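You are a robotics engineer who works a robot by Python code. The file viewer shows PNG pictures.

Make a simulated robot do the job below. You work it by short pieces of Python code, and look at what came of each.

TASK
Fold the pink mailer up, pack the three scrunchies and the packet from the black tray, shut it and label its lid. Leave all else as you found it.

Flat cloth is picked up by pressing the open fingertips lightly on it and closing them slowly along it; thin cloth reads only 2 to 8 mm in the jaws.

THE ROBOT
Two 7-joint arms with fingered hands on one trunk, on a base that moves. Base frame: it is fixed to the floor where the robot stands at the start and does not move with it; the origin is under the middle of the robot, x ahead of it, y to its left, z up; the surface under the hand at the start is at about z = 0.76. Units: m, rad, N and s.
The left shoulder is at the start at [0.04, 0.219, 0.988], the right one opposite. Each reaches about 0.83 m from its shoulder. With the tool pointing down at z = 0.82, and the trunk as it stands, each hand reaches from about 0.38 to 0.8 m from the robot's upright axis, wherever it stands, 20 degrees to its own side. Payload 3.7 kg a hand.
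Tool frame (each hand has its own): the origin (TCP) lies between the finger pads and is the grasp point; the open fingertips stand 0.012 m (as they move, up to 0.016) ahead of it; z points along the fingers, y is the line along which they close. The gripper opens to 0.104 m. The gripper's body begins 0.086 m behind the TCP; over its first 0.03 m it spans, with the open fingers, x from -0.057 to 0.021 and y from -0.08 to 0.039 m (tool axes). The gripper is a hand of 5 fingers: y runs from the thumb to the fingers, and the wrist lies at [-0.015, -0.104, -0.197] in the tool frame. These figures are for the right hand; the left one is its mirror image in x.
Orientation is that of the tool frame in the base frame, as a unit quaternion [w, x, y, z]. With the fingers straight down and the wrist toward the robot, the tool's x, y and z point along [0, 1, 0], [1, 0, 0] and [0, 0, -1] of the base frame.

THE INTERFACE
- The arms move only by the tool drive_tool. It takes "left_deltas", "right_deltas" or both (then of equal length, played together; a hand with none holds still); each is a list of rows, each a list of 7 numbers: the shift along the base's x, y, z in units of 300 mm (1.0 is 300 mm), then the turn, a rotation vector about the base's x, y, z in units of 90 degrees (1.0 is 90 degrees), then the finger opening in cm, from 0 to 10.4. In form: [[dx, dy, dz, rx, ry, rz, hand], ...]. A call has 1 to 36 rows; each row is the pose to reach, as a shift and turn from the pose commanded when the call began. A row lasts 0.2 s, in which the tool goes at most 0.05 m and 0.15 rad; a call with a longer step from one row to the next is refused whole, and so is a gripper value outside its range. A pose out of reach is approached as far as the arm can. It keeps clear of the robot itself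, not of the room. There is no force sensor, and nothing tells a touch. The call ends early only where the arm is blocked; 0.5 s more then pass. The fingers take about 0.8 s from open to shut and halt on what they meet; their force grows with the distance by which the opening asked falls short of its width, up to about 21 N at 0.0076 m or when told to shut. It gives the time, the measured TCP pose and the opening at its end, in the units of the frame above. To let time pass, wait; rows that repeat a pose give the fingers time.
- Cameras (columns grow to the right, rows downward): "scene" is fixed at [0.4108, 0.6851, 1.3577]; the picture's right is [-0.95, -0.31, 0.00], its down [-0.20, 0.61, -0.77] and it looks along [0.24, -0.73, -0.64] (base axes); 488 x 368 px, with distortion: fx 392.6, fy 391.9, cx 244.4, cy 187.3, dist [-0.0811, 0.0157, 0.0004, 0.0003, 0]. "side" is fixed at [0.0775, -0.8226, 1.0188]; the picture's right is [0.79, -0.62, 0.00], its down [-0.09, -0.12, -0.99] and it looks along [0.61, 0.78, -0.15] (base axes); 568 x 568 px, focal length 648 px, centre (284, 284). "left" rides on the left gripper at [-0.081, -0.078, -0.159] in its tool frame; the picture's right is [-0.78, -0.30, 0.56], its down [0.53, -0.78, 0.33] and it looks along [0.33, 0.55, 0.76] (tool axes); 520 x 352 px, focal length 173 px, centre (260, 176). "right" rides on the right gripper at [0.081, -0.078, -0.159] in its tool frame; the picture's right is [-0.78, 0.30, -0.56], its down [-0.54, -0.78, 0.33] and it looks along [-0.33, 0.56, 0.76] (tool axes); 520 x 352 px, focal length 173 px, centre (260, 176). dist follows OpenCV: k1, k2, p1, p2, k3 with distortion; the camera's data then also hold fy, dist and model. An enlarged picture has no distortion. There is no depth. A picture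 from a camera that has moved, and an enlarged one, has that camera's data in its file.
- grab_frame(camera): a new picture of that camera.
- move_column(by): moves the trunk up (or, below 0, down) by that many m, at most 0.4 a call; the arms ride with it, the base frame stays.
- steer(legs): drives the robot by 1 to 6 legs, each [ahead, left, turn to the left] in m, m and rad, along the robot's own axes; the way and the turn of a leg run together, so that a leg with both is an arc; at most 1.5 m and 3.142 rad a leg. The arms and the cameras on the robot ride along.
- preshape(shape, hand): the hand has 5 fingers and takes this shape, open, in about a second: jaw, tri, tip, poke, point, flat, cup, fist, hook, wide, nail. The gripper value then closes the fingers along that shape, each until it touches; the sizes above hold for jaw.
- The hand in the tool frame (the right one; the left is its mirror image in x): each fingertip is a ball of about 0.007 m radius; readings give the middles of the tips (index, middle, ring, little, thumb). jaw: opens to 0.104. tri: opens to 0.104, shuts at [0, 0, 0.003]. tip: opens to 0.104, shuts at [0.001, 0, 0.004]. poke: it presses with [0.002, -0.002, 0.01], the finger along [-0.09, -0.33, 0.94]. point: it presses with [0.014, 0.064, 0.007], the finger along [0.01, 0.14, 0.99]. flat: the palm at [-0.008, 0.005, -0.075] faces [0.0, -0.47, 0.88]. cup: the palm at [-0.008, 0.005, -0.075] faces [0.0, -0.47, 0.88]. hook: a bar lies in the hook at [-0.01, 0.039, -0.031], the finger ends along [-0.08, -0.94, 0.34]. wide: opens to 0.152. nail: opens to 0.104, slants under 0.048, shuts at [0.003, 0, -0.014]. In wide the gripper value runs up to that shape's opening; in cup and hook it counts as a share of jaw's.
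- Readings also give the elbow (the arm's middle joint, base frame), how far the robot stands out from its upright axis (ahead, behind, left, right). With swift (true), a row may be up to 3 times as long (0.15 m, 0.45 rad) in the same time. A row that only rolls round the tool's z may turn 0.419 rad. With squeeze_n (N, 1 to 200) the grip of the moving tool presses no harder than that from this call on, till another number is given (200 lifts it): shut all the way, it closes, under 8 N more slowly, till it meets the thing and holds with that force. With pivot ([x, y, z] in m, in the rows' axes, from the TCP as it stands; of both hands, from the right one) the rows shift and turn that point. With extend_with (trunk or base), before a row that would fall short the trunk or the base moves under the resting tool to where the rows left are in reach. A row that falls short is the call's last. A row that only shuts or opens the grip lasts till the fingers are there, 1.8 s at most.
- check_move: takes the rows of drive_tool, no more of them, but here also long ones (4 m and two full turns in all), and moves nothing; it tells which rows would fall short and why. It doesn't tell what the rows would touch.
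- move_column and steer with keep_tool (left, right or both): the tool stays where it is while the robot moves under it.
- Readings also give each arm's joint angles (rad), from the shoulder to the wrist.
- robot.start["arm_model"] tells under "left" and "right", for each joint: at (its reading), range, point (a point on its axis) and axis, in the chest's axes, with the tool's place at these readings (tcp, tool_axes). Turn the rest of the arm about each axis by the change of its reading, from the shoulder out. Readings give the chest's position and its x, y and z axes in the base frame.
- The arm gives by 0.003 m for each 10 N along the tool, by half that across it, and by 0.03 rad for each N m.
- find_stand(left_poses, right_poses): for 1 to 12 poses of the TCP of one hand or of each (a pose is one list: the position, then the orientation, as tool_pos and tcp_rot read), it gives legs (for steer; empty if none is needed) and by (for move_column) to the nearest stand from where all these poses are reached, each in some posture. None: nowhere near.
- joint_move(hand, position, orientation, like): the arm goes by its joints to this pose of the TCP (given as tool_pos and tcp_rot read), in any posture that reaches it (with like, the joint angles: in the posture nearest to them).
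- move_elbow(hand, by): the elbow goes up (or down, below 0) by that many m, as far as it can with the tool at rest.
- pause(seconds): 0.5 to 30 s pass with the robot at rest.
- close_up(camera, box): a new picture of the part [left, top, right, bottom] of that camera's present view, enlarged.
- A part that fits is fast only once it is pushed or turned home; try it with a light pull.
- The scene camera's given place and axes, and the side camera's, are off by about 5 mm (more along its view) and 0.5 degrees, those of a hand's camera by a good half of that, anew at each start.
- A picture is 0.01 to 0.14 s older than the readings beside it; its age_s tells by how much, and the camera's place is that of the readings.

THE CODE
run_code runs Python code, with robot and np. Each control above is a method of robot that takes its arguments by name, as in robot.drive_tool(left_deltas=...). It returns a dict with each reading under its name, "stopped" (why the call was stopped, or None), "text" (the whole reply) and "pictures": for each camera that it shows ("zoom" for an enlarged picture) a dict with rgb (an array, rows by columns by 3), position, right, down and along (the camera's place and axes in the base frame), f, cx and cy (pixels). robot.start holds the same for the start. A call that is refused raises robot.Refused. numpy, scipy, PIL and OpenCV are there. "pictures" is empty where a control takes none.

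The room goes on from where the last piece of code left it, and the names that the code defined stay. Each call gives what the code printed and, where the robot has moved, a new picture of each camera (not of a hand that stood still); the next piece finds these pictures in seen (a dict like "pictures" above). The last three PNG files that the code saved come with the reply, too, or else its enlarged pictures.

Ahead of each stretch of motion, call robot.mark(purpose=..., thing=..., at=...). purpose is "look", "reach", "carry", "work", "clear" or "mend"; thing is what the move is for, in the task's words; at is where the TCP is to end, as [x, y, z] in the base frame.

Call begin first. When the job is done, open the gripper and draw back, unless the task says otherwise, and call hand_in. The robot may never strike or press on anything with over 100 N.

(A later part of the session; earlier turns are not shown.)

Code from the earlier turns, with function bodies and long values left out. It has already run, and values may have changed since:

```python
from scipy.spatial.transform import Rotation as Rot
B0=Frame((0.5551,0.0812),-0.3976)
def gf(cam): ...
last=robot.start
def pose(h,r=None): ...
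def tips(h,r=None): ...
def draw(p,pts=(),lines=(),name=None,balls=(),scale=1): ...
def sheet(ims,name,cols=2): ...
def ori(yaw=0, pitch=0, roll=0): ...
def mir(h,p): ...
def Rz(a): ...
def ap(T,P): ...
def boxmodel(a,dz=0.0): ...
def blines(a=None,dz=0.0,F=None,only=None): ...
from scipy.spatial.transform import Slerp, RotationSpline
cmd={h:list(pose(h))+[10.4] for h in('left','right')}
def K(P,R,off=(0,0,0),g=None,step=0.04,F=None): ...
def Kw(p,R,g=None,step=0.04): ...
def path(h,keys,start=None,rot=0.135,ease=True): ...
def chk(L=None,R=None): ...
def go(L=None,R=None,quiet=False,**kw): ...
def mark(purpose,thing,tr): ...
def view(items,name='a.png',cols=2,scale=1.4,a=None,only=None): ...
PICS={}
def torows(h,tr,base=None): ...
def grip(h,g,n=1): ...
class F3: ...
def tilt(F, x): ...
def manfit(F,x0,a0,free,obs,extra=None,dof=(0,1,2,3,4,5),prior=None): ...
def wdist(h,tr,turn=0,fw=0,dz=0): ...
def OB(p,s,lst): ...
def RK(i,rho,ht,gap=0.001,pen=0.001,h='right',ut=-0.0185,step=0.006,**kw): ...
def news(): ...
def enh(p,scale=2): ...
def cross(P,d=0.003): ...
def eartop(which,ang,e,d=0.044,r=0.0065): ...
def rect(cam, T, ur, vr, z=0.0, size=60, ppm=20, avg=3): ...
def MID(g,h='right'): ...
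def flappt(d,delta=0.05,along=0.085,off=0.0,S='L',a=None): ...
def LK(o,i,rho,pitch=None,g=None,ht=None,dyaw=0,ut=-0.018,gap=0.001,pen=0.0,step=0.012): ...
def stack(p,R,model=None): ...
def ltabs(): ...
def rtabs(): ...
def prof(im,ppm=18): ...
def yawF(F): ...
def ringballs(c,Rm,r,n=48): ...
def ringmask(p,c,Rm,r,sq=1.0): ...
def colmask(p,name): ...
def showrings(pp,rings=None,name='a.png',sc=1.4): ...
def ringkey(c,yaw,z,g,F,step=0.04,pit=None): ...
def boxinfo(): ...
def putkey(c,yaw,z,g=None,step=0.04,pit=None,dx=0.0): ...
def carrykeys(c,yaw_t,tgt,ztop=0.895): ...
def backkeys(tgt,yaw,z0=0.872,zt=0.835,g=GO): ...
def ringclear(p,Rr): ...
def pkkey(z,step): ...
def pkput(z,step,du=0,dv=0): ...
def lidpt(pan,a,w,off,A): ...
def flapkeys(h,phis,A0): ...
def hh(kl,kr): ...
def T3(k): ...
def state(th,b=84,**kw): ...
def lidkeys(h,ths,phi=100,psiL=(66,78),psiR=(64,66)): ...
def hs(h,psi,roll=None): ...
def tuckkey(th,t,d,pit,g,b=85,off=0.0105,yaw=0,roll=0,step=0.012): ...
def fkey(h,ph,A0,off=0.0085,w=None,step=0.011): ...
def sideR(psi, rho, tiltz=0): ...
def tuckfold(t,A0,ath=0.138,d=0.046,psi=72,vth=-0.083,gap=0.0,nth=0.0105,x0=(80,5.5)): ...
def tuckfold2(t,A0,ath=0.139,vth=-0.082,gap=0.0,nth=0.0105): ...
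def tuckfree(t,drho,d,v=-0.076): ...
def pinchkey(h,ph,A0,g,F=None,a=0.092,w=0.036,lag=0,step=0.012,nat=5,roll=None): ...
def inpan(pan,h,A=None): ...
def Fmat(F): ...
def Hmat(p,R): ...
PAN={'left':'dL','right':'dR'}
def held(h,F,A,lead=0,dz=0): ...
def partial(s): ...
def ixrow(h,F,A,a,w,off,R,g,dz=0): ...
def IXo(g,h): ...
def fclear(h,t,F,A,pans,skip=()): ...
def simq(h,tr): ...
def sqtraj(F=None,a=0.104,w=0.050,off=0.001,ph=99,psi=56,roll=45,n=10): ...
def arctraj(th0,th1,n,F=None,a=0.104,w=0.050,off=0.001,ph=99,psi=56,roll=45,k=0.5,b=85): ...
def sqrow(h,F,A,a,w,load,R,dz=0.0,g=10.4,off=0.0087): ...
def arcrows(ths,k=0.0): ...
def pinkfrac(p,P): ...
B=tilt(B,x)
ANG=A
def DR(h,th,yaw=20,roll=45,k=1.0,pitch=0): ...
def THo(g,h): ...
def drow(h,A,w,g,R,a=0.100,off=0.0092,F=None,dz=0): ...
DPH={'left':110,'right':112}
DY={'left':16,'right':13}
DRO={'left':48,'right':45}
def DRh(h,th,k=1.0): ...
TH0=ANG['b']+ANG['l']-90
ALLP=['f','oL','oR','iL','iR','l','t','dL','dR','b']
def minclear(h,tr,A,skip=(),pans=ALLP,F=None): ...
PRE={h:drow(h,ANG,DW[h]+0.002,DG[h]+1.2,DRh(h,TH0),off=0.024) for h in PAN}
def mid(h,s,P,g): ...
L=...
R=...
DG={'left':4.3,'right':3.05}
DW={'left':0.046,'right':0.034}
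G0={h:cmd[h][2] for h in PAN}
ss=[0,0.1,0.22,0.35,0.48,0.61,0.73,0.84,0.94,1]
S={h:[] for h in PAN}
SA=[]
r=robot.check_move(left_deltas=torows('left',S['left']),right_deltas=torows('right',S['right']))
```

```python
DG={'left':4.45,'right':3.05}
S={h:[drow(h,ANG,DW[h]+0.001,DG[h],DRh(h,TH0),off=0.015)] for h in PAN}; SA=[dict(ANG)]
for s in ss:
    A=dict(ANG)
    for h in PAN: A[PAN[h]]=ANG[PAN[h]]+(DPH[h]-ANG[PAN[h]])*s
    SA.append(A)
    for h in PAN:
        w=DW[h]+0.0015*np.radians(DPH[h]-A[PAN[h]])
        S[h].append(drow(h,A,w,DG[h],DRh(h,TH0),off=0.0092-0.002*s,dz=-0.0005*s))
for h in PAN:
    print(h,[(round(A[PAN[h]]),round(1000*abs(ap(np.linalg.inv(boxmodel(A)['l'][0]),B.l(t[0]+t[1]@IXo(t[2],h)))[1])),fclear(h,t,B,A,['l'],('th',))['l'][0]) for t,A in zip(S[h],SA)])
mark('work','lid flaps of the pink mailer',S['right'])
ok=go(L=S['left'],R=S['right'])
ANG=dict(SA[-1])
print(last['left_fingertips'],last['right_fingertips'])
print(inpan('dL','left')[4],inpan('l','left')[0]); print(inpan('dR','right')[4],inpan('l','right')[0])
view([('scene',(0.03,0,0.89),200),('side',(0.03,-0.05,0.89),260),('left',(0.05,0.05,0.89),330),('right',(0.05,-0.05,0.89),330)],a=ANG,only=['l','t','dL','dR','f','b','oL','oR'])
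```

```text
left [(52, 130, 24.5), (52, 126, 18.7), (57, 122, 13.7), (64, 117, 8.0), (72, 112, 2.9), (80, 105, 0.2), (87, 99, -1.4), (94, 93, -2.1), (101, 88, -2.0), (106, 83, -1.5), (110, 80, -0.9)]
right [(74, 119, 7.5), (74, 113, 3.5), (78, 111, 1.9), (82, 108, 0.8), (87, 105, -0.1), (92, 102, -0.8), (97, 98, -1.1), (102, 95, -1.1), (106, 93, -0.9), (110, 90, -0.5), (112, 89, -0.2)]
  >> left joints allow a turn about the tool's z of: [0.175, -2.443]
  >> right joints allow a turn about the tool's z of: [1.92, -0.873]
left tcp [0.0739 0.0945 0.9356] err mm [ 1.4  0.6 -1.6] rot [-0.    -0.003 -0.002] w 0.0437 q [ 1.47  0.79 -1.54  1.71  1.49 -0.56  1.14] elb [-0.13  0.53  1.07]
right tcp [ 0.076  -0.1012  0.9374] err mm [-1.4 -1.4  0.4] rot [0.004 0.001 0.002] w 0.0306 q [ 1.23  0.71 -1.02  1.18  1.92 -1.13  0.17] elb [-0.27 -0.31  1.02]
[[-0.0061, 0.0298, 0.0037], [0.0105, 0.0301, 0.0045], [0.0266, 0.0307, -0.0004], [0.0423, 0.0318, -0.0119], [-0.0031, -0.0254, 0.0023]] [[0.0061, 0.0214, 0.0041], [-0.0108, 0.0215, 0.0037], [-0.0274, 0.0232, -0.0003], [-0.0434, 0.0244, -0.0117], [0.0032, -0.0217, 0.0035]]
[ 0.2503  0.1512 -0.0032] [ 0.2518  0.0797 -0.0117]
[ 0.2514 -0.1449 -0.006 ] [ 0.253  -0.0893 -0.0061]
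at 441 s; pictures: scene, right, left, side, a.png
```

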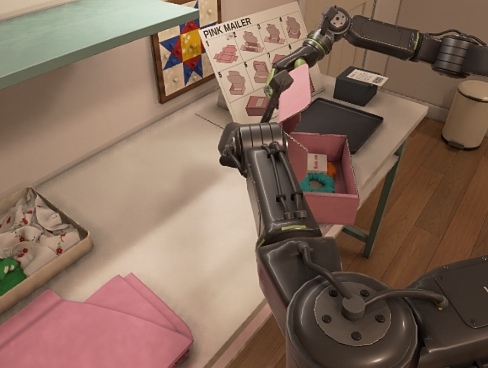

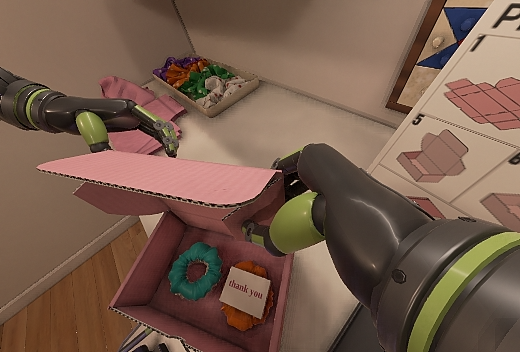

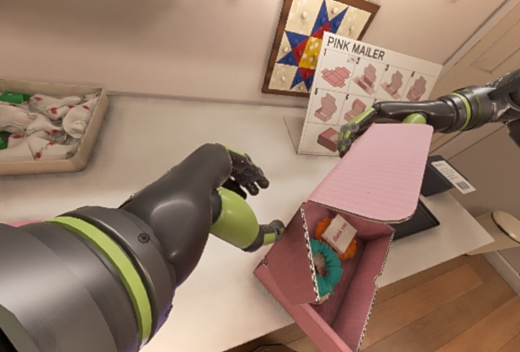

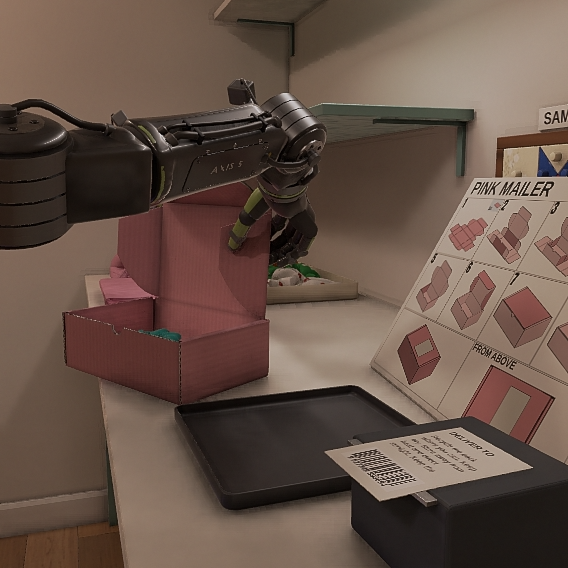

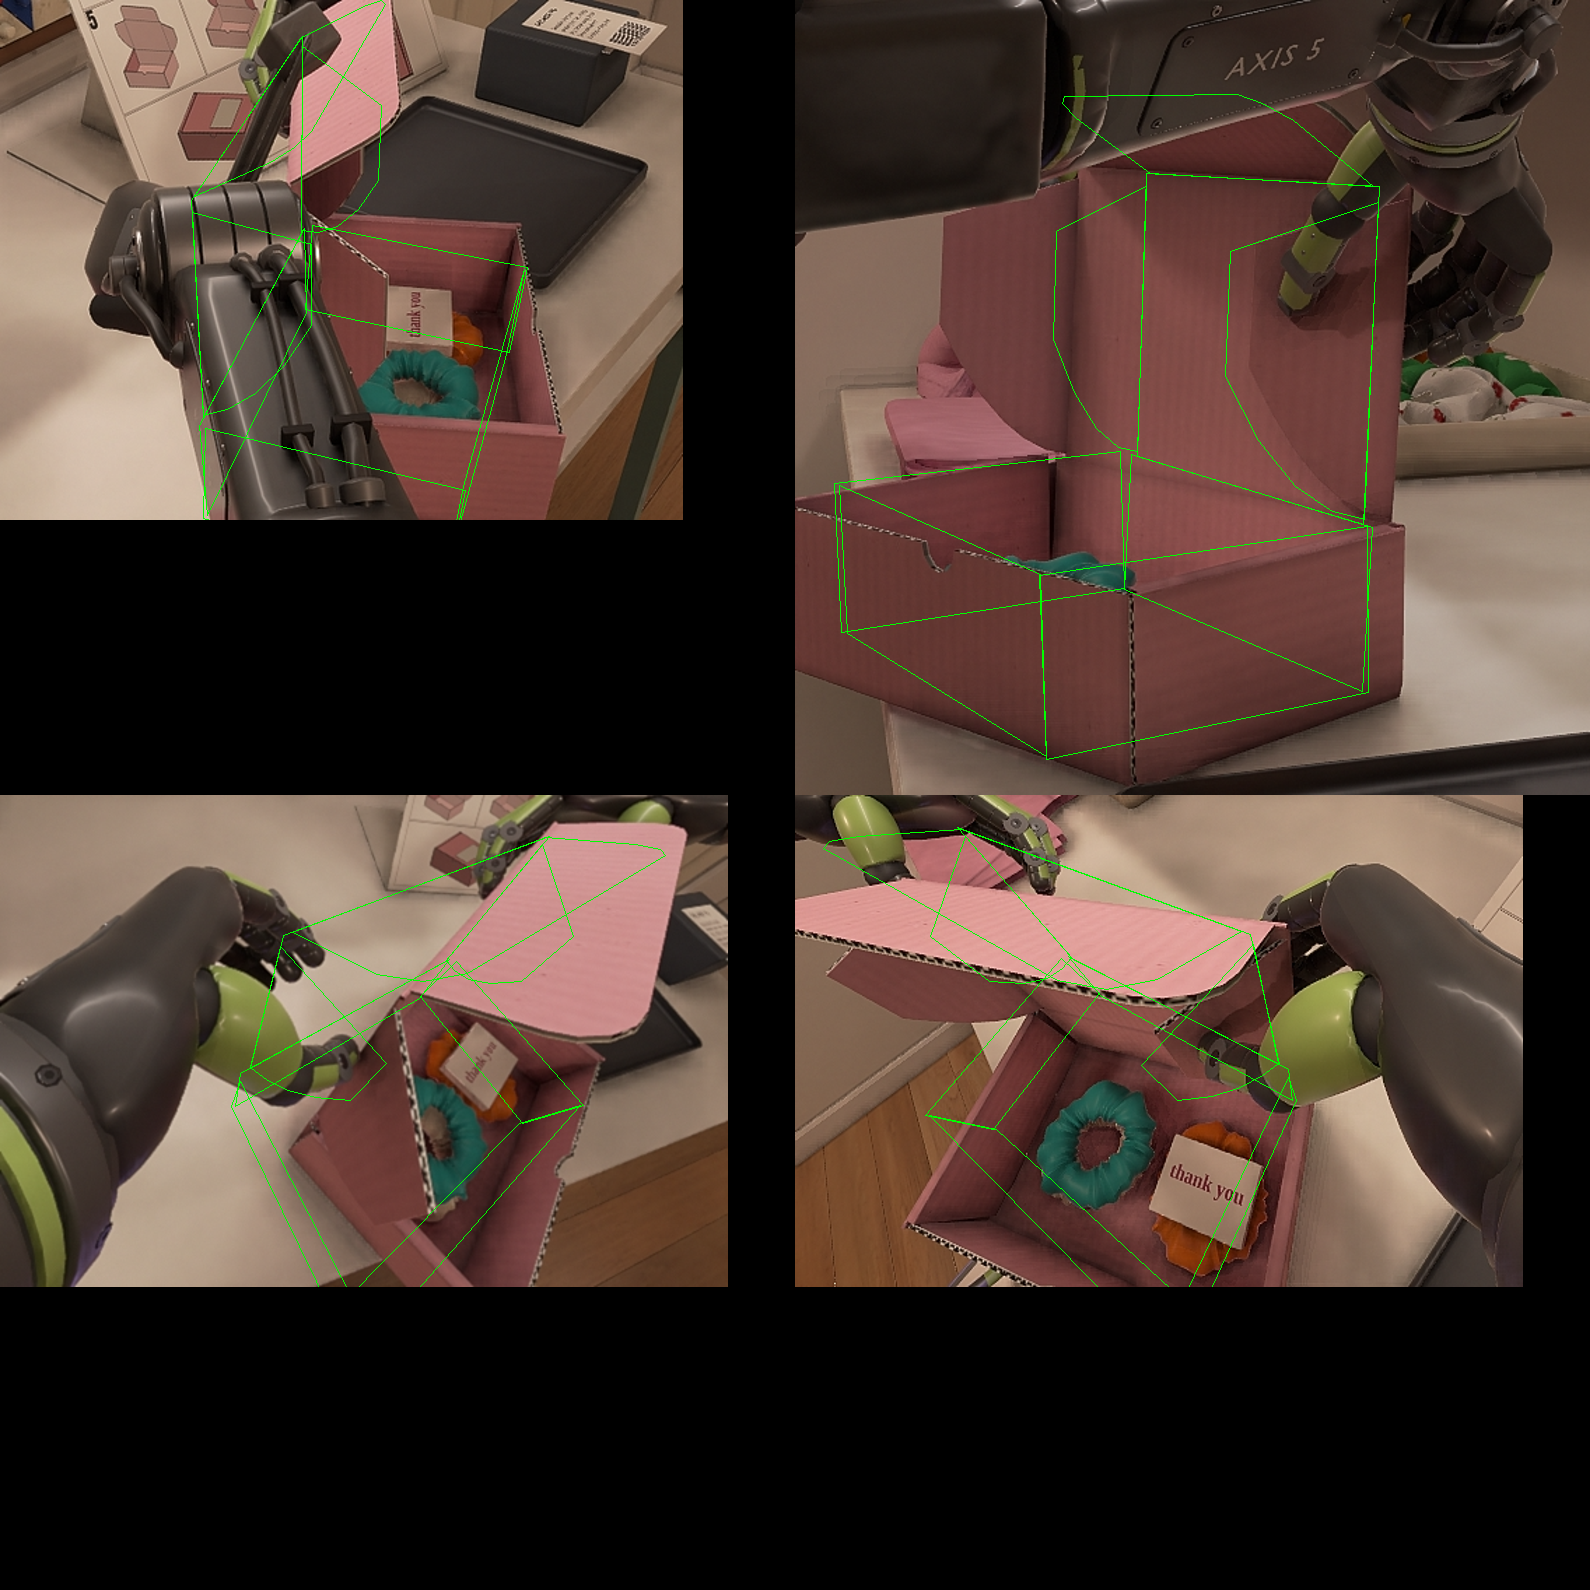

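```python
Bprev=B
obs=OB(PICS[1],1.4,[((338,594),'oR',(-.0776,-.195)),((342,785),'oR',(-.0776,-.1195)),((603,697),'oR',(.0776,-.1195)),((608,528),'oR',(.0776,-.195)),((615,185),'l',(.300,-.1093)),((284,168),'l',(.300,.1093)),((151,213),'dL',(.269,.1735)),((146,332),'dL',(.215,.1735)),((461,247),'dR',(.269,-.1735)),((454,367),'dR',(.215,-.1735))])
obs+=OB(PICS[0],1.4,[((563,436),'oL',(-.0776,.195)),((519,225),'oR',(-.0776,-.195)),((388,276),'dL',(.269,.1735))])
obs+=OB(PICS[2],1.4,[((398,203),'l',(.300,.1093)),((433,420),'dL',(.269,.1735)),((375,430),'dL',(.215,.1735)),((292,357),'oL',(.0776,.195))])
obs+=OB(PICS[3],1.4,[((113,430),'oL',(-.0776,.195)),((363,235),'dR',(.269,-.1735)),((490,131),'l',(.300,-.1093))])
x,A=manfit(B,[-0.02,-0.03,0,0,0,15],dict(ANG,dL=75,dR=130),['l','dR','dL'],obs,dof=(0,1,5),prior={'dL':100,'dR':100})
B=tilt(B,x); ANG=A; boxinfo()
print(inpan('dL','left')[4],inpan('l','left')[:3]); print(inpan('dR','right')[4],inpan('l','right')[:3])
for P in[(-.0776,.121),(-.0776,-.121),(.0776,.121),(.0776,-.121),(0.018,0)]:
    q=B0.l(B.w([P[0],P[1],0.76])); print(P,np.round(q,3),round(q[0]+0.122+0.052*q[1],3))
sheet([draw(PICS[i],lines=blines(ANG,only=['l','t','dL','dR','f','b','oL','oR']),balls=[(tips(h)[j],0.007) for h in PAN for j in(0,4)],scale=1.4) for i in range(4)],'a.png',2)
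```

```text
x [-0.0195 -0.0355  0.      0.      0.     14.8857] {'l': -0.7, 'dR': 137.8, 'dL': 61.4} res mm [-0.6  0.8 -0.1  1.   0.7 -1.  -1.9  0.1 -0.8  1.1 -0.2  4.5  0.3  8.7  0.6  3.7  0.5  1.1  0.8  2.6  0.8  4.5 -0.1  0.8  1.2  3.1 -9.5  5.8 -2.1
 -0.9  2.1 -0.4  7.9 -9.3  1.6  3.6 -0.5  0.1 -2.8 -2.2]
box [-0.0271 -0.1452  0.7615] 35.9 margins [0.088, -0.044]
[ 0.254   0.1039 -0.0054] [[ 0.2566  0.0805 -0.053 ]
 [ 0.2441  0.0895 -0.0592]
 [ 0.2359  0.1017 -0.0674]]
[ 0.2501 -0.1551 -0.0107] [[ 0.2533 -0.0815 -0.0044]
 [ 0.2414 -0.0935 -0.0045]
 [ 0.2322 -0.1079 -0.0061]]
(-0.0776, 0.121) [-0.161 -0.093  0.76 ] -0.044
(-0.0776, -0.121) [-0.019 -0.289  0.76 ] 0.088
(0.0776, 0.121) [-0.035 -0.002  0.76 ] 0.087
(0.0776, -0.121) [ 0.107 -0.198  0.76 ] 0.218
(0.018, 0) [-0.013 -0.135  0.76 ] 0.102
at 441 s; pictures: a.png
```

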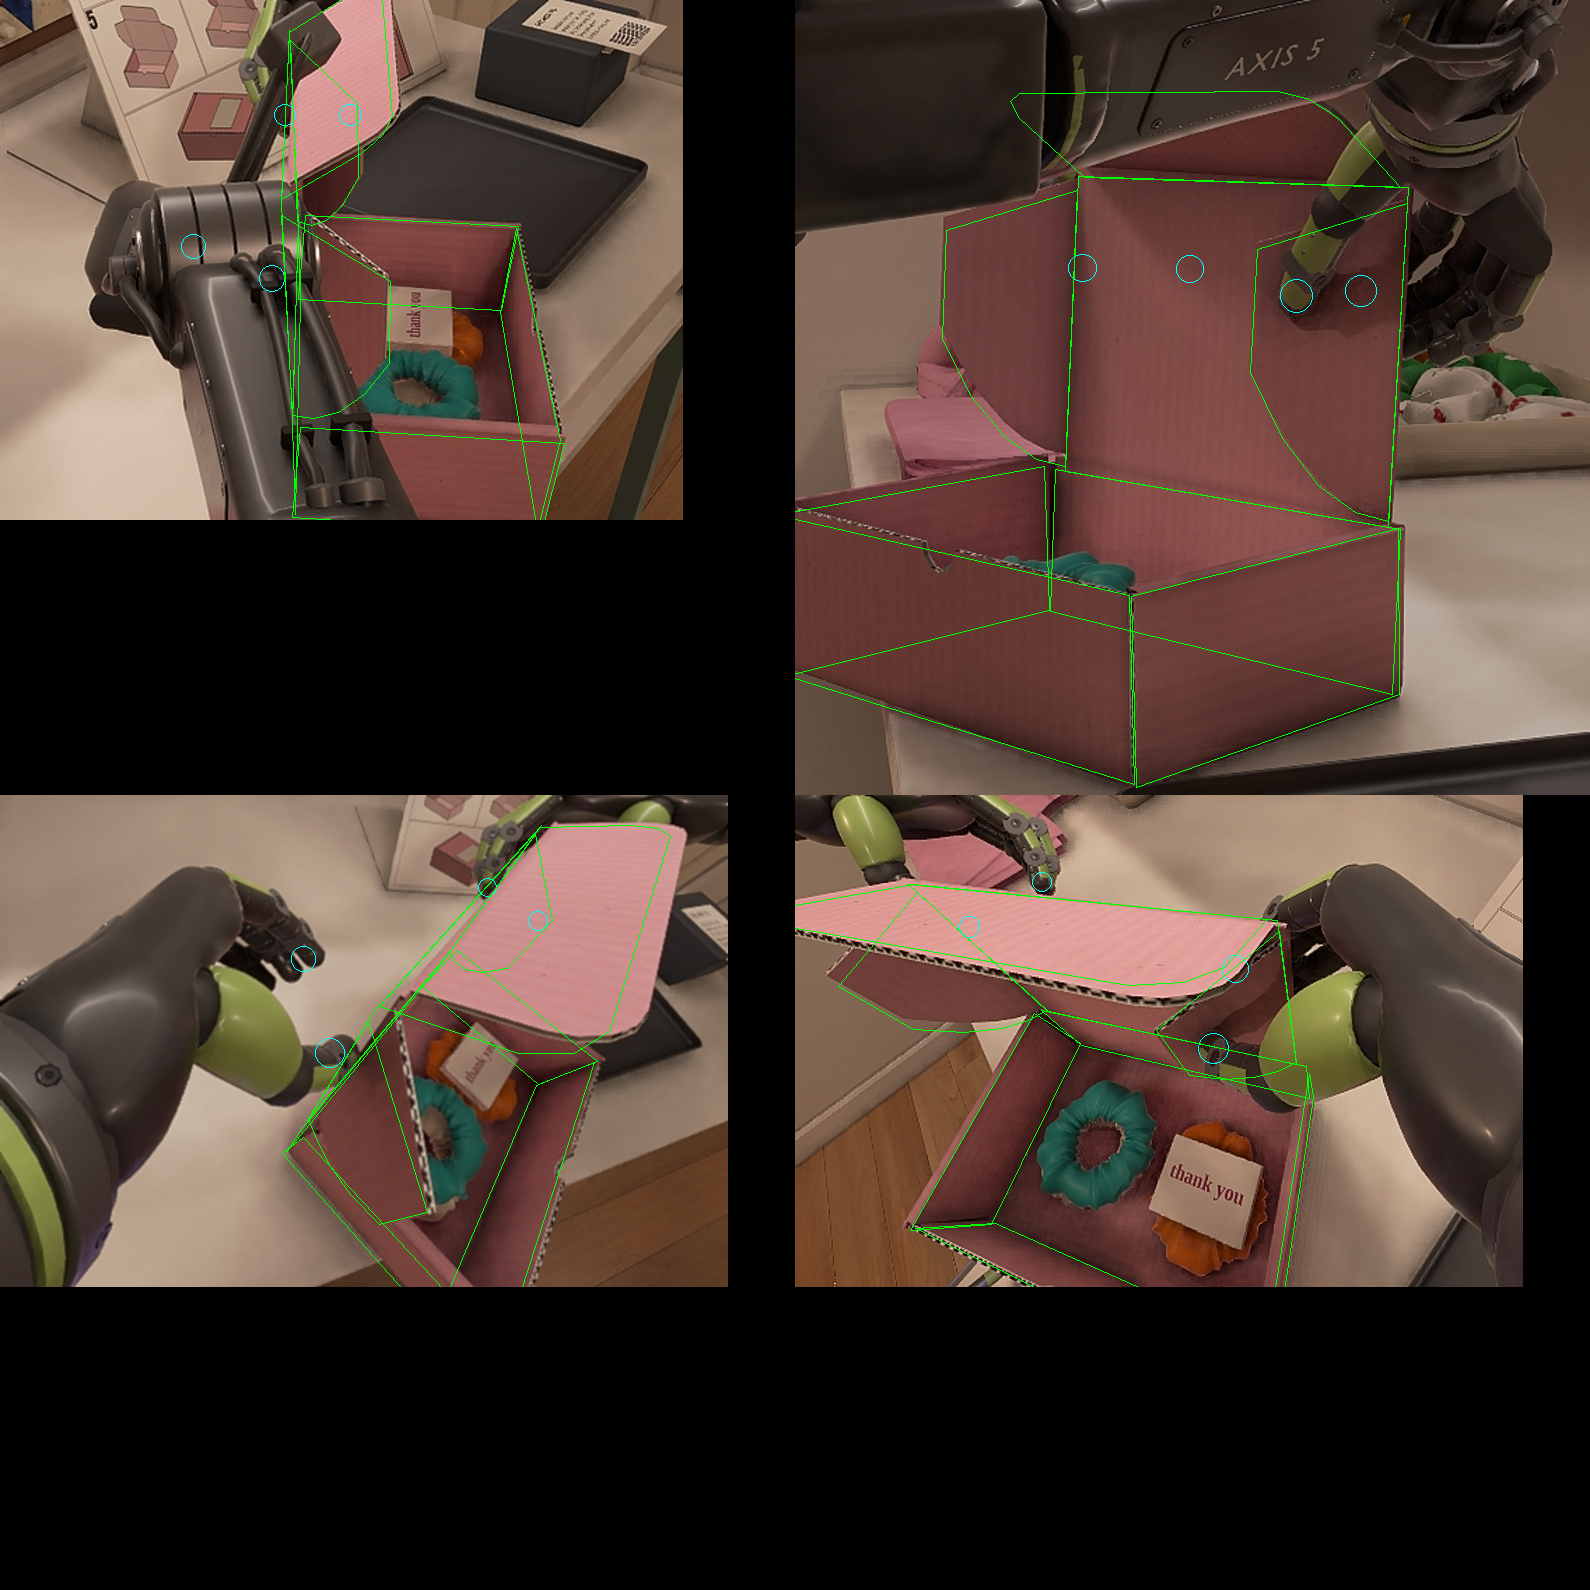

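```python
r=gf('left')
view([('scene',(0.0,0,0.86),220),('side',(0.0,-0.0,0.87),320),('left',(0.03,0.05,0.89),330),('right',(0.05,-0.05,0.89),330)],a=ANG,only=['l','t','dL','dR','f','b','oL','oR'])
r=robot.grab_frame(camera='right'); print([k for k in r if k!='pictures'][:30]); print(r['text'][:900])
```

```text
['stopped', 'text', 'taken']
taken
at 441 s; pictures: a.png
```

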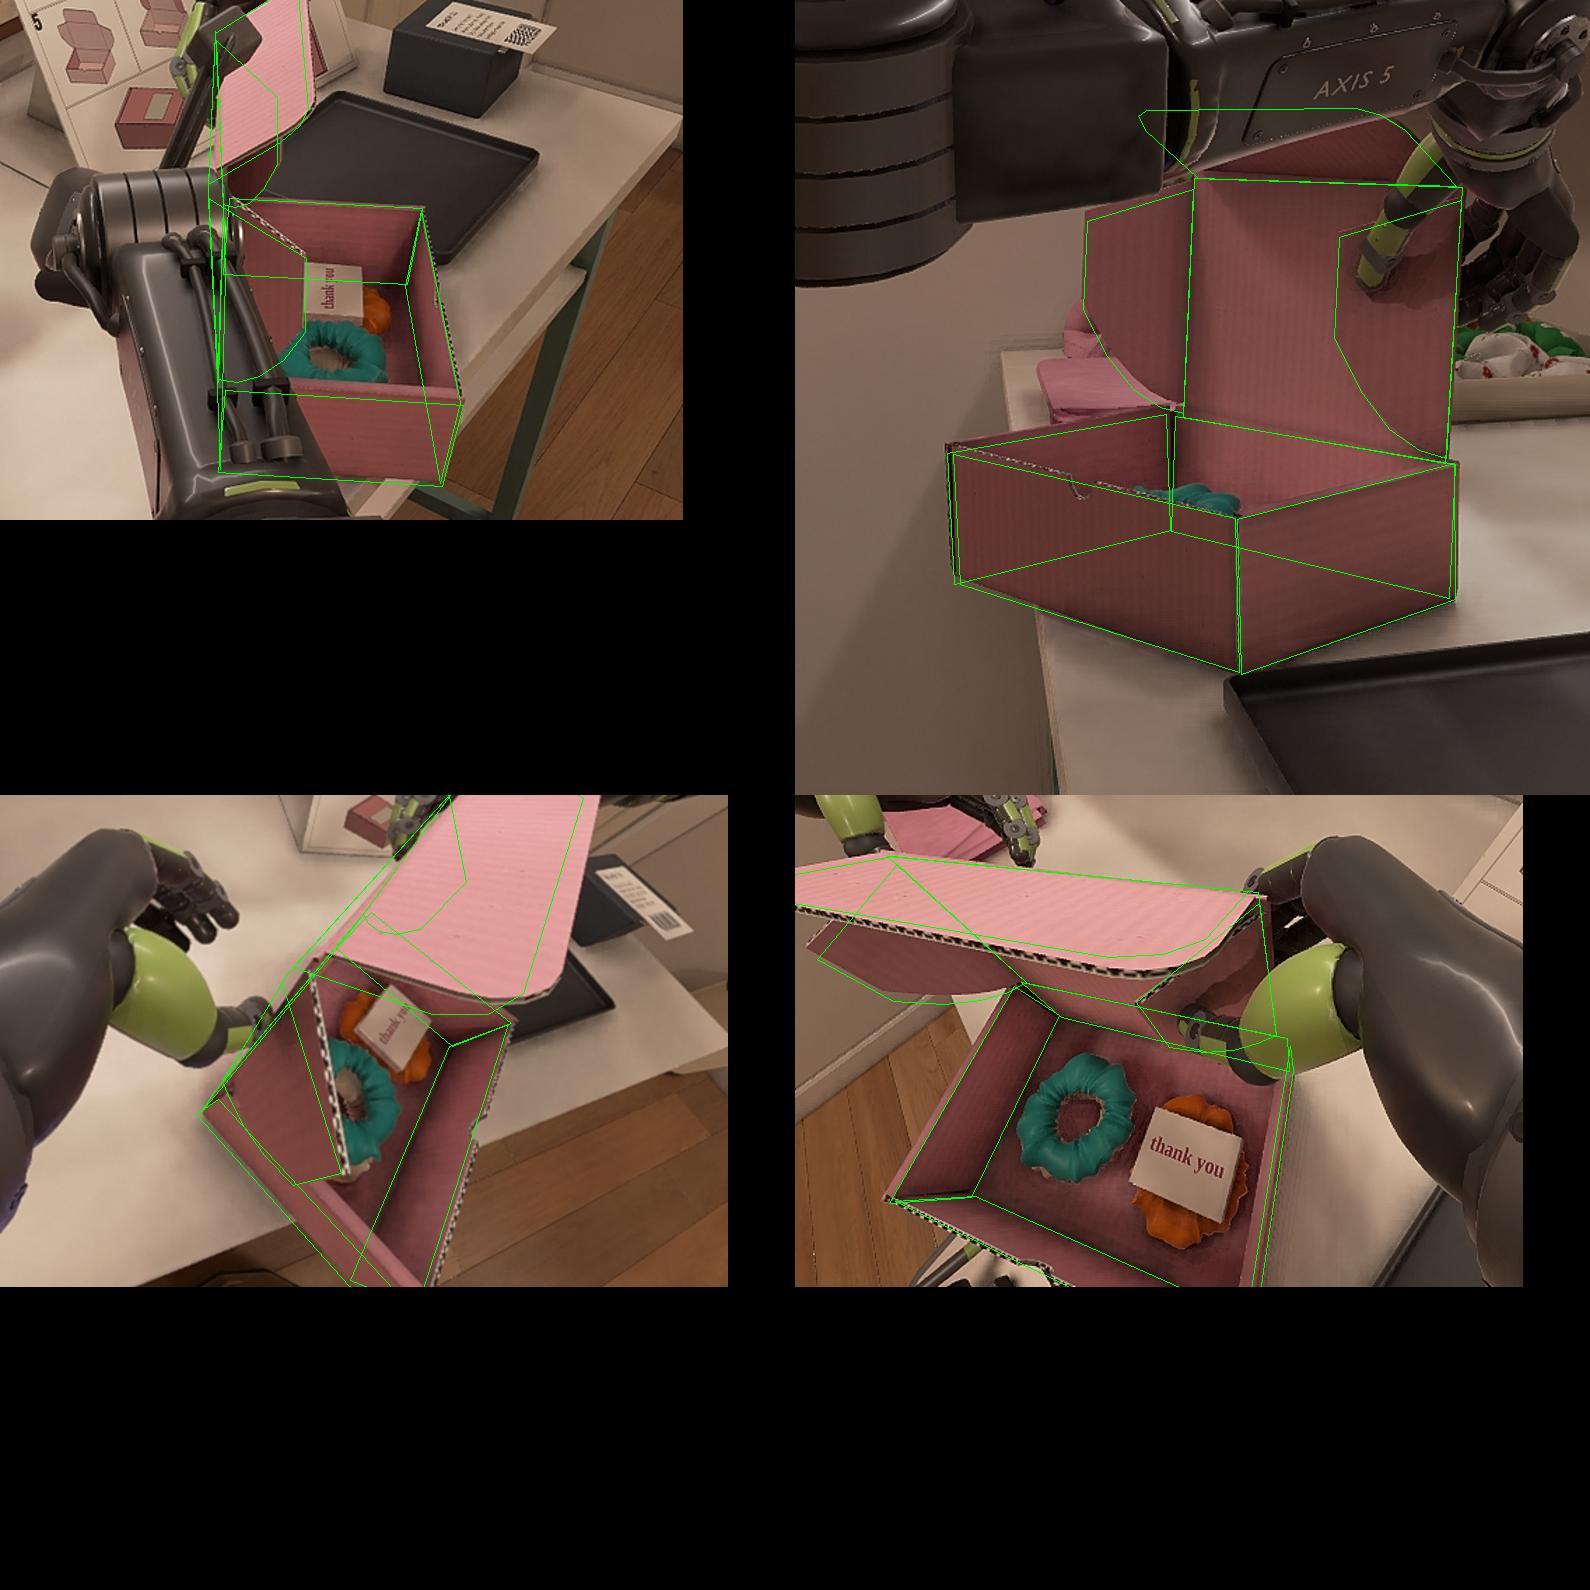

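```python
obs=OB(PICS[1],1.4,[((443,519),'oR',(-.0776,-.195)),((447,672),'oR',(-.0776,-.1195)),((661,600),'oR',(.0776,-.1195)),((663,464),'oR',(.0776,-.195)),((669,186),'l',(.300,-.1093)),((398,172),'l',(.300,.1093)),((292,211),'dL',(.269,.1735)),((288,303),'dL',(.215,.1735)),((545,236),'dR',(.269,-.1735)),((538,335),'dR',(.215,-.1735)),((152,445),'oL',(-.0776,.195)),((160,576),'oL',(-.0776,.1195))])
obs+=OB(PICS[0],1.4,[((464,401),'oL',(-.0776,.195)),((424,208),'oR',(-.0776,-.195)),((306,255),'dL',(.269,.1735))])
obs+=OB(PICS[2],1.4,[((312,162),'l',(.300,.1093)),((348,380),'dL',(.269,.1735)),((289,388),'dL',(.215,.1735)),((203,315),'oL',(.0776,.195)),((516,224),'oR',(-.0776,-.195))])
obs+=OB(PICS[3],1.4,[((90,402),'oL',(-.0776,.195)),((343,205),'dR',(.269,-.1735)),((470,104),'l',(.300,-.1093)),((13,151),'dL',(.269,.1735))])
x,A=manfit(B,[0,0,0.002,1.5,0,0],dict(ANG),['l','dR','dL','b'],obs,dof=(0,1,2,3,4,5),prior={'dL':100,'dR':100,'b':2})
Bt=tilt(B,x); At=A
for h in PAN:
    print(h,np.round(ap(np.linalg.inv(boxmodel(A)[PAN[h]][0]),Bt.l(tips(h)))[4],4),np.round(ap(np.linalg.inv(boxmodel(A)['l'][0]),Bt.l(tips(h)))[:4],4))
print([round(float(Bt.w([u,v,0.76])[2]),4) for u in(-.076,.076) for v in(-.12,.12)])
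Bs=B; B=Bt
sheet([draw(PICS[i],lines=blines(At,only=['l','t','dL','dR','f','b','oL','oR']),balls=[(tips(h)[j],0.007) for h in PAN for j in(0,4)],scale=1.4) for i in range(4)],'a.png',2)
B=Bs
```

```text
x [ 0.0014  0.0025  0.003   1.2335  0.0671 -0.1518] {'l': -0.2, 'dR': 140.2, 'dL': 57.2, 'b': 85.5} res mm [-0.2 -0.9 -1.3 -0.1 -1.5 -1.4 -1.8 -0.6 -0.4 -0.1  1.2 -1.4 -0.3  1.5  0.  -0.8  0.2 -0.2  0.9  0.4  1.  -1.2 -0.4 -1.5 -0.6 -0.9 -1.9  0.4 -0.5
 -0.8 -4.7  3.8 -2.1  0.1  0.4  2.1  9.6 -8.8 -5.3  3.5 -1.4  2.  -0.6  0.3 -0.7 -1.1  0.2  3.6]
left [ 0.2484  0.1042 -0.0077] [[ 0.2509  0.082  -0.0542]
 [ 0.2381  0.0908 -0.0601]
 [ 0.2295  0.1028 -0.0682]
 [ 0.2257  0.1186 -0.0791]]
right [ 0.2495 -0.1549 -0.0108] [[ 0.252  -0.08   -0.0057]
 [ 0.2403 -0.0922 -0.0056]
 [ 0.2315 -0.1068 -0.0071]
 [ 0.2282 -0.1262 -0.0078]]
[0.7605, 0.7657, 0.7603, 0.7655]
at 441 s; pictures: a.png
```

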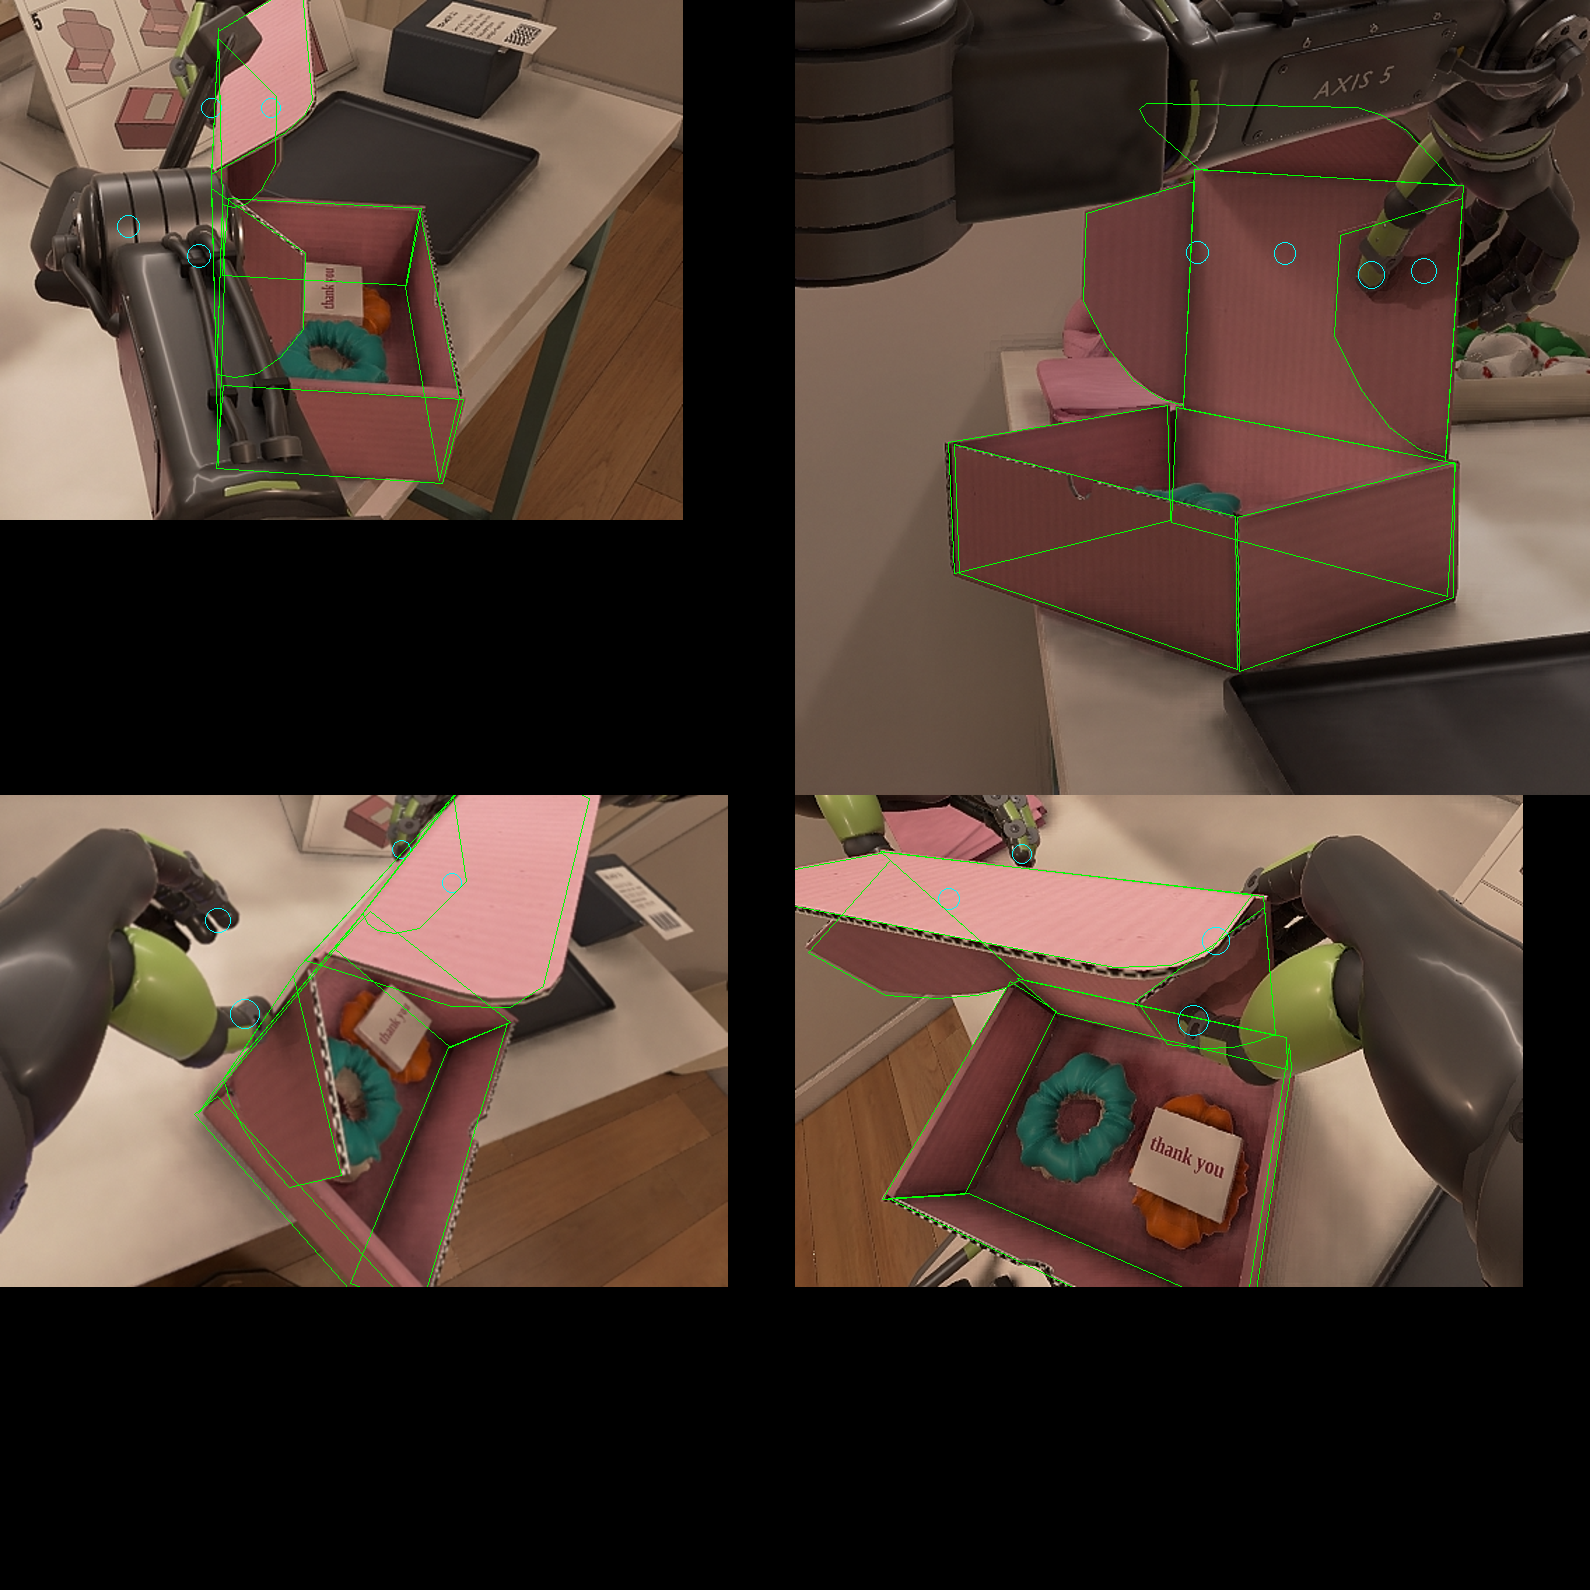

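```python
B=tilt(Bs,[0.0014,0.0035,0,0,0,-0.15]); ANG=dict(At); ANG.update(b=85,l=0.8,dR=138,dL=55); boxinfo()
PIV=pose('right')[0].copy(); print(B.l(PIV),B0.l(PIV))
def movedF(F,dyaw,t0,piv=None):
    piv=PIV if piv is None else piv
    Rw=Rz(dyaw); o=F.w([0,0,0]); return F3(Rw@F.R,piv+Rw@(o-piv)+B0.R@np.array([t0[0],t0[1],0]))
def margins(F):
    o=[]
    for P in[(-.0776,.121),(-.0776,-.121)]:
        q=B0.l(F.w([P[0],P[1],0.76])); o.append(round(q[0]+0.122+0.052*q[1],3))
    return o,np.round(B0.l(F.w([0,0,0]))[:2],3)
def carryhand(h,F0,A0,F1,A1,t=None,pan='l'):
    t=t or cmd[h]; T0=boxmodel(A0)[pan][0]; T1=boxmodel(A1)[pan][0]; D=T1@np.linalg.inv(T0)
    return [F1.w(ap(D,F0.l(t[0]))),F1.R@D[:3,:3]@F0.R.T@t[1],t[2]]
def ltuck(th,t,d,pit,g,F,v=0.0,yaw=-20,off=0.0095):
    A=state(th,b=85,dL=92,dR=92,t=t); P=ap(boxmodel(A)['t'][0],[0.300+d,v,-off])
    return T3(K(P,ori(yaw,pit,0),THo(g,'left'),g=g,F=F))
for dy,t0 in((-25,(0,0)),(-30,(0,0)),(-30,(-0.01,0.04)),(-34,(-0.01,0.0))):
    F=movedF(B,dy,t0); print(dy,t0,margins(F))
    TL=[T3(K((-0.088,0.10,0.812),ori(20,0,-45),THo(10.4,'left'),g=10.4))]
    TL=path('left',[Kw(B.w((0.06,0.20,0.92)),Slerp([0,1],Rot.from_matrix([cmd['left'][1],TL[0][1]]))(0.3).as_matrix(),g=8),Kw(*TL[0][:2],g=10.4)])
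    n0=len(TL)
    TL+=[T3(K((-0.088,0.10,0.812),ori(34,0,-45),THo(10.4,'left'),g=10.4,F=F))]
    for th,ph in((-4,55),(-4,98),(20,98),(40,98),(52,98)): TL.append(ixrow('left',F,state(th,b=85,dL=ph),0.104,0.046,0.0087,hs('left',56,45),10.4))
    TL+=[ltuck(55,60,0.045,15,6,F),ltuck(55,108,0.045,40,4.3,F),ltuck(71,108,0.045,50,4.3,F)]
    Q,E=simq('left',TL); print('  L q4',np.round(Q[n0-1:,3],2),'q6',np.round(Q[n0-1:,5],2),'q7',np.round(Q[n0-1:,6],2),round(E,4))
    TR=[carryhand('right',B,ANG,F,state(th,b=85)) for th in(-4,10,25,40,57)]
    Q,E=simq('right',TR); print('  R q4',np.round(Q[:,3],2),'q5',np.round(Q[:,4],2),'q6',np.round(Q[:,5],2),'q7',np.round(Q[:,6],2),round(E,4))
for th in(50,55,58,61):
    A=state(th,b=85); print(th,fclear('right',carryhand('right',B,ANG,B,A),B,A,['oR','iR','t','f']))
```

```text
box [-0.028  -0.1415  0.7615] 35.8 margins [0.087, -0.044]
[ 0.0742 -0.0913  0.9374] [ 0.0856 -0.1722  0.9374]
-25 (0, 0) ([np.float64(0.019), np.float64(0.052)], array([-0.004, -0.096]))
  L q4 [2.24 2.19 2.16 2.17 2.29 2.34 2.33 2.02 2.13 2.07] q6 [-1.87 -1.27 -1.43 -1.53 -1.6  -1.61 -1.59 -1.45 -1.45 -1.47] q7 [2.54 2.39 2.22 2.26 2.33 2.36 2.37 1.4  1.63 1.73] 0.0
  R q4 [1.61 1.83 1.97 2.   1.89] q5 [ 1.49  1.17  0.58  0.01 -0.33] q6 [-0.77 -0.51 -0.31 -0.14  0.22] q7 [0.94 1.1  1.39 1.54 1.41] 0.0
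-30 (0, 0) ([np.float64(0.036), np.float64(0.048)], array([ 0.003, -0.089]))
  L q4 [2.24 2.12 2.08 2.12 2.25 2.3  2.3  2.03 2.14 2.08] q6 [-1.87 -1.08 -1.25 -1.35 -1.41 -1.41 -1.39 -1.31 -1.27 -1.26] q7 [2.54 2.31 2.14 2.2  2.27 2.31 2.32 1.33 1.58 1.7 ] 0.0
  R q4 [1.67 1.89 2.03 2.06 1.94] q5 [ 1.34  0.92  0.27 -0.36 -0.97] q6 [-0.75 -0.55 -0.43 -0.3   0.18] q7 [1.15 1.39 1.71 1.9  1.89] 0.0
-30 (-0.01, 0.04) ([np.float64(0.028), np.float64(0.04)], array([-0.007, -0.049]))
  L q4 [2.24 2.14 2.12 2.17 2.3  2.35 2.35 2.12 2.22 2.16] q6 [-1.87 -0.97 -1.15 -1.26 -1.3  -1.3  -1.28 -1.27 -1.2  -1.17] q7 [2.54 2.31 2.12 2.18 2.25 2.3  2.31 1.3  1.55 1.68] 0.0
  R q4 [1.7  1.92 2.06 2.08 1.96] q5 [ 1.22  0.75  0.15 -0.46 -1.41] q6 [-0.75 -0.61 -0.55 -0.45  0.18] q7 [1.31 1.57 1.82 1.99 2.21] 0.0
-34 (-0.01, 0.0) ([np.float64(0.041), np.float64(0.036)], array([-0.001, -0.083]))
  L q4 [2.24 2.09 2.05 2.1  2.24 2.3  2.3  2.06 2.17 2.11] q6 [-1.87 -0.95 -1.12 -1.22 -1.27 -1.27 -1.25 -1.21 -1.15 -1.12] q7 [2.54 2.25 2.08 2.15 2.22 2.26 2.27 1.29 1.55 1.68] 0.0
  R q4 [1.77 1.98 2.11 2.13 2.01] q5 [ 1.2   0.72  0.09 -0.55 -1.64] q6 [-0.76 -0.62 -0.56 -0.49 -0.27] q7 [1.35 1.62 1.89 2.11 2.67] 0.0001
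50 {'oR': (22.1, 'th3'), 'iR': (21.8, 'th3'), 't': (20.9, 'ix3'), 'f': (29.7, 'th3')}
55 {'oR': (10.5, 'th3'), 'iR': (10.0, 'th3'), 't': (20.9, 'ix3'), 'f': (17.6, 'th3')}
58 {'oR': (3.5, 'th3'), 'iR': (2.9, 'th3'), 't': (20.9, 'ix3'), 'f': (10.5, 'th3')}
61 {'oR': (-3.4, 'th3'), 'iR': (-4.3, 'th3'), 't': (20.9, 'ix3'), 'f': (3.7, 'th3')}
at 441 s; pictures: none, as the robot has not moved
```

```python
for dy,t0 in((-25,(0,0)),(-28,(0,0)),(-30,(-0.005,0.02)),(-32,(-0.01,0.04)),(-35,(-0.01,0.0)),(-35,(-0.01,0.03))):
    F=movedF(B,dy,t0); print(dy,t0,margins(F))
    TR=[carryhand('right',B,ANG,movedF(B,dy*s,np.array(t0)*s),ANG) for s in np.linspace(0,1,8)]+[carryhand('right',B,ANG,F,state(th,b=85)) for th in np.arange(-2,55,4)]
    Q,E=simq('right',TR); print('  q5',np.round(Q[-9:,4],2),'q6',np.round(Q[-9:,5],2),'q7',np.round(Q[-9:,6],2),round(E,4))
```

```text
-25 (0, 0) ([np.float64(0.019), np.float64(0.052)], array([-0.004, -0.096]))
  q5 [0.76 0.61 0.47 0.35 0.26 0.18 0.11 0.06 0.02] q6 [-0.37 -0.32 -0.28 -0.23 -0.18 -0.11 -0.04  0.05  0.14] q7 [1.25 1.31 1.34 1.35 1.33 1.3  1.26 1.21 1.16] 0.0
-28 (0, 0) ([np.float64(0.029), np.float64(0.05)], array([-0.   , -0.092]))
  q5 [ 0.58  0.43  0.28  0.15  0.04 -0.06 -0.14 -0.21 -0.27] q6 [-0.43 -0.39 -0.35 -0.31 -0.26 -0.19 -0.11 -0.02  0.08] q7 [1.43 1.48 1.52 1.53 1.52 1.5  1.46 1.42 1.36] 0.0
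-30 (-0.005, 0.02) ([np.float64(0.032), np.float64(0.044)], array([-0.002, -0.069]))
  q5 [ 0.41  0.26  0.12 -0.02 -0.16 -0.28 -0.39 -0.49 -0.57] q6 [-0.53 -0.5  -0.47 -0.43 -0.37 -0.31 -0.23 -0.13 -0.01] q7 [1.59 1.63 1.66 1.68 1.69 1.68 1.67 1.64 1.59] 0.0
-32 (-0.01, 0.04) ([np.float64(0.036), np.float64(0.039)], array([-0.005, -0.046]))
  q5 [ 0.28  0.14 -0.   -0.15 -0.29 -0.44 -0.58 -0.73 -0.88] q6 [-0.64 -0.61 -0.58 -0.55 -0.5  -0.44 -0.37 -0.26 -0.12] q7 [1.7  1.73 1.76 1.79 1.81 1.82 1.84 1.85 1.84] 0.0
-35 (-0.01, 0.0) ([np.float64(0.045), np.float64(0.036)], array([ 0.   , -0.082]))
  q5 [ 0.26  0.1  -0.05 -0.2  -0.36 -0.51 -0.67 -0.83 -1.  ] q6 [-0.61 -0.59 -0.57 -0.54 -0.5  -0.45 -0.37 -0.27 -0.12] q7 [1.76 1.8  1.84 1.87 1.9  1.93 1.95 1.97 1.97] 0.0
-35 (-0.01, 0.03) ([np.float64(0.046), np.float64(0.037)], array([ 0.   , -0.052]))
  q5 [ 0.21  0.07 -0.07 -0.22 -0.37 -0.53 -0.69 -0.87 -1.08] q6 [-0.69 -0.67 -0.65 -0.62 -0.58 -0.53 -0.47 -0.38 -0.26] q7 [1.78 1.81 1.84 1.87 1.9  1.93 1.96 2.01 2.07] 0.0
at 441 s; pictures: none, as the robot has not moved
```

```python
mark('mend','lid of the pink mailer',cmd['right'][0])
ok=go(R=grip('right',2.2,2),squeeze_n=4)
print(last['right_fingertips'],last['left_fingertips'])
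print(inpan('dR','right')[4],inpan('l','right')[:4])
view([('scene',(0.0,0,0.86),220),('side',(0.03,-0.05,0.89),260),('left',(0.03,0.05,0.89),330),('right',(0.05,-0.08,0.91),220)],a=ANG,only=['l','t','dL','dR','f','b','oL','oR'])
```

```text
>> right joints allow a turn about the tool's z of: [1.92, -0.873]
left tcp [0.1223 0.098  0.9359] err mm [ 1.8 -0.3 -1.3] rot [-0.002 -0.002  0.001] w 0.0437 q [ 1.47  0.79 -1.55  1.71  1.49 -0.56  1.14] elb [0.03 0.57 1.07]
right tcp [ 0.0742 -0.0914  0.9358] err mm [-1.8 -1.1 -1.2] rot [ 0.003 -0.002  0.001] w 0.0273 q [ 1.23  0.71 -1.02  1.18  1.92 -1.13  0.17] elb [-0.31 -0.2   1.02]
[[0.005, 0.0196, 0.0037], [-0.0108, 0.02, 0.0034], [-0.0281, 0.019, 0.0002], [-0.0419, 0.0181, -0.0119], [-0.0002, -0.02, 0.0033]] [[-0.0061, 0.0298, 0.0037], [0.0105, 0.0301, 0.0045], [0.0266, 0.0307, -0.0004], [0.0423, 0.0318, -0.0119], [-0.0007, -0.0294, 0.0031]]
[ 0.247  -0.1484 -0.0125] [[ 0.251  -0.0858 -0.0042]
 [ 0.2398 -0.097  -0.0044]
 [ 0.2295 -0.1113 -0.0031]
 [ 0.228  -0.1295 -0.0017]]
at 442 s; pictures: scene, right, side, a.png
```

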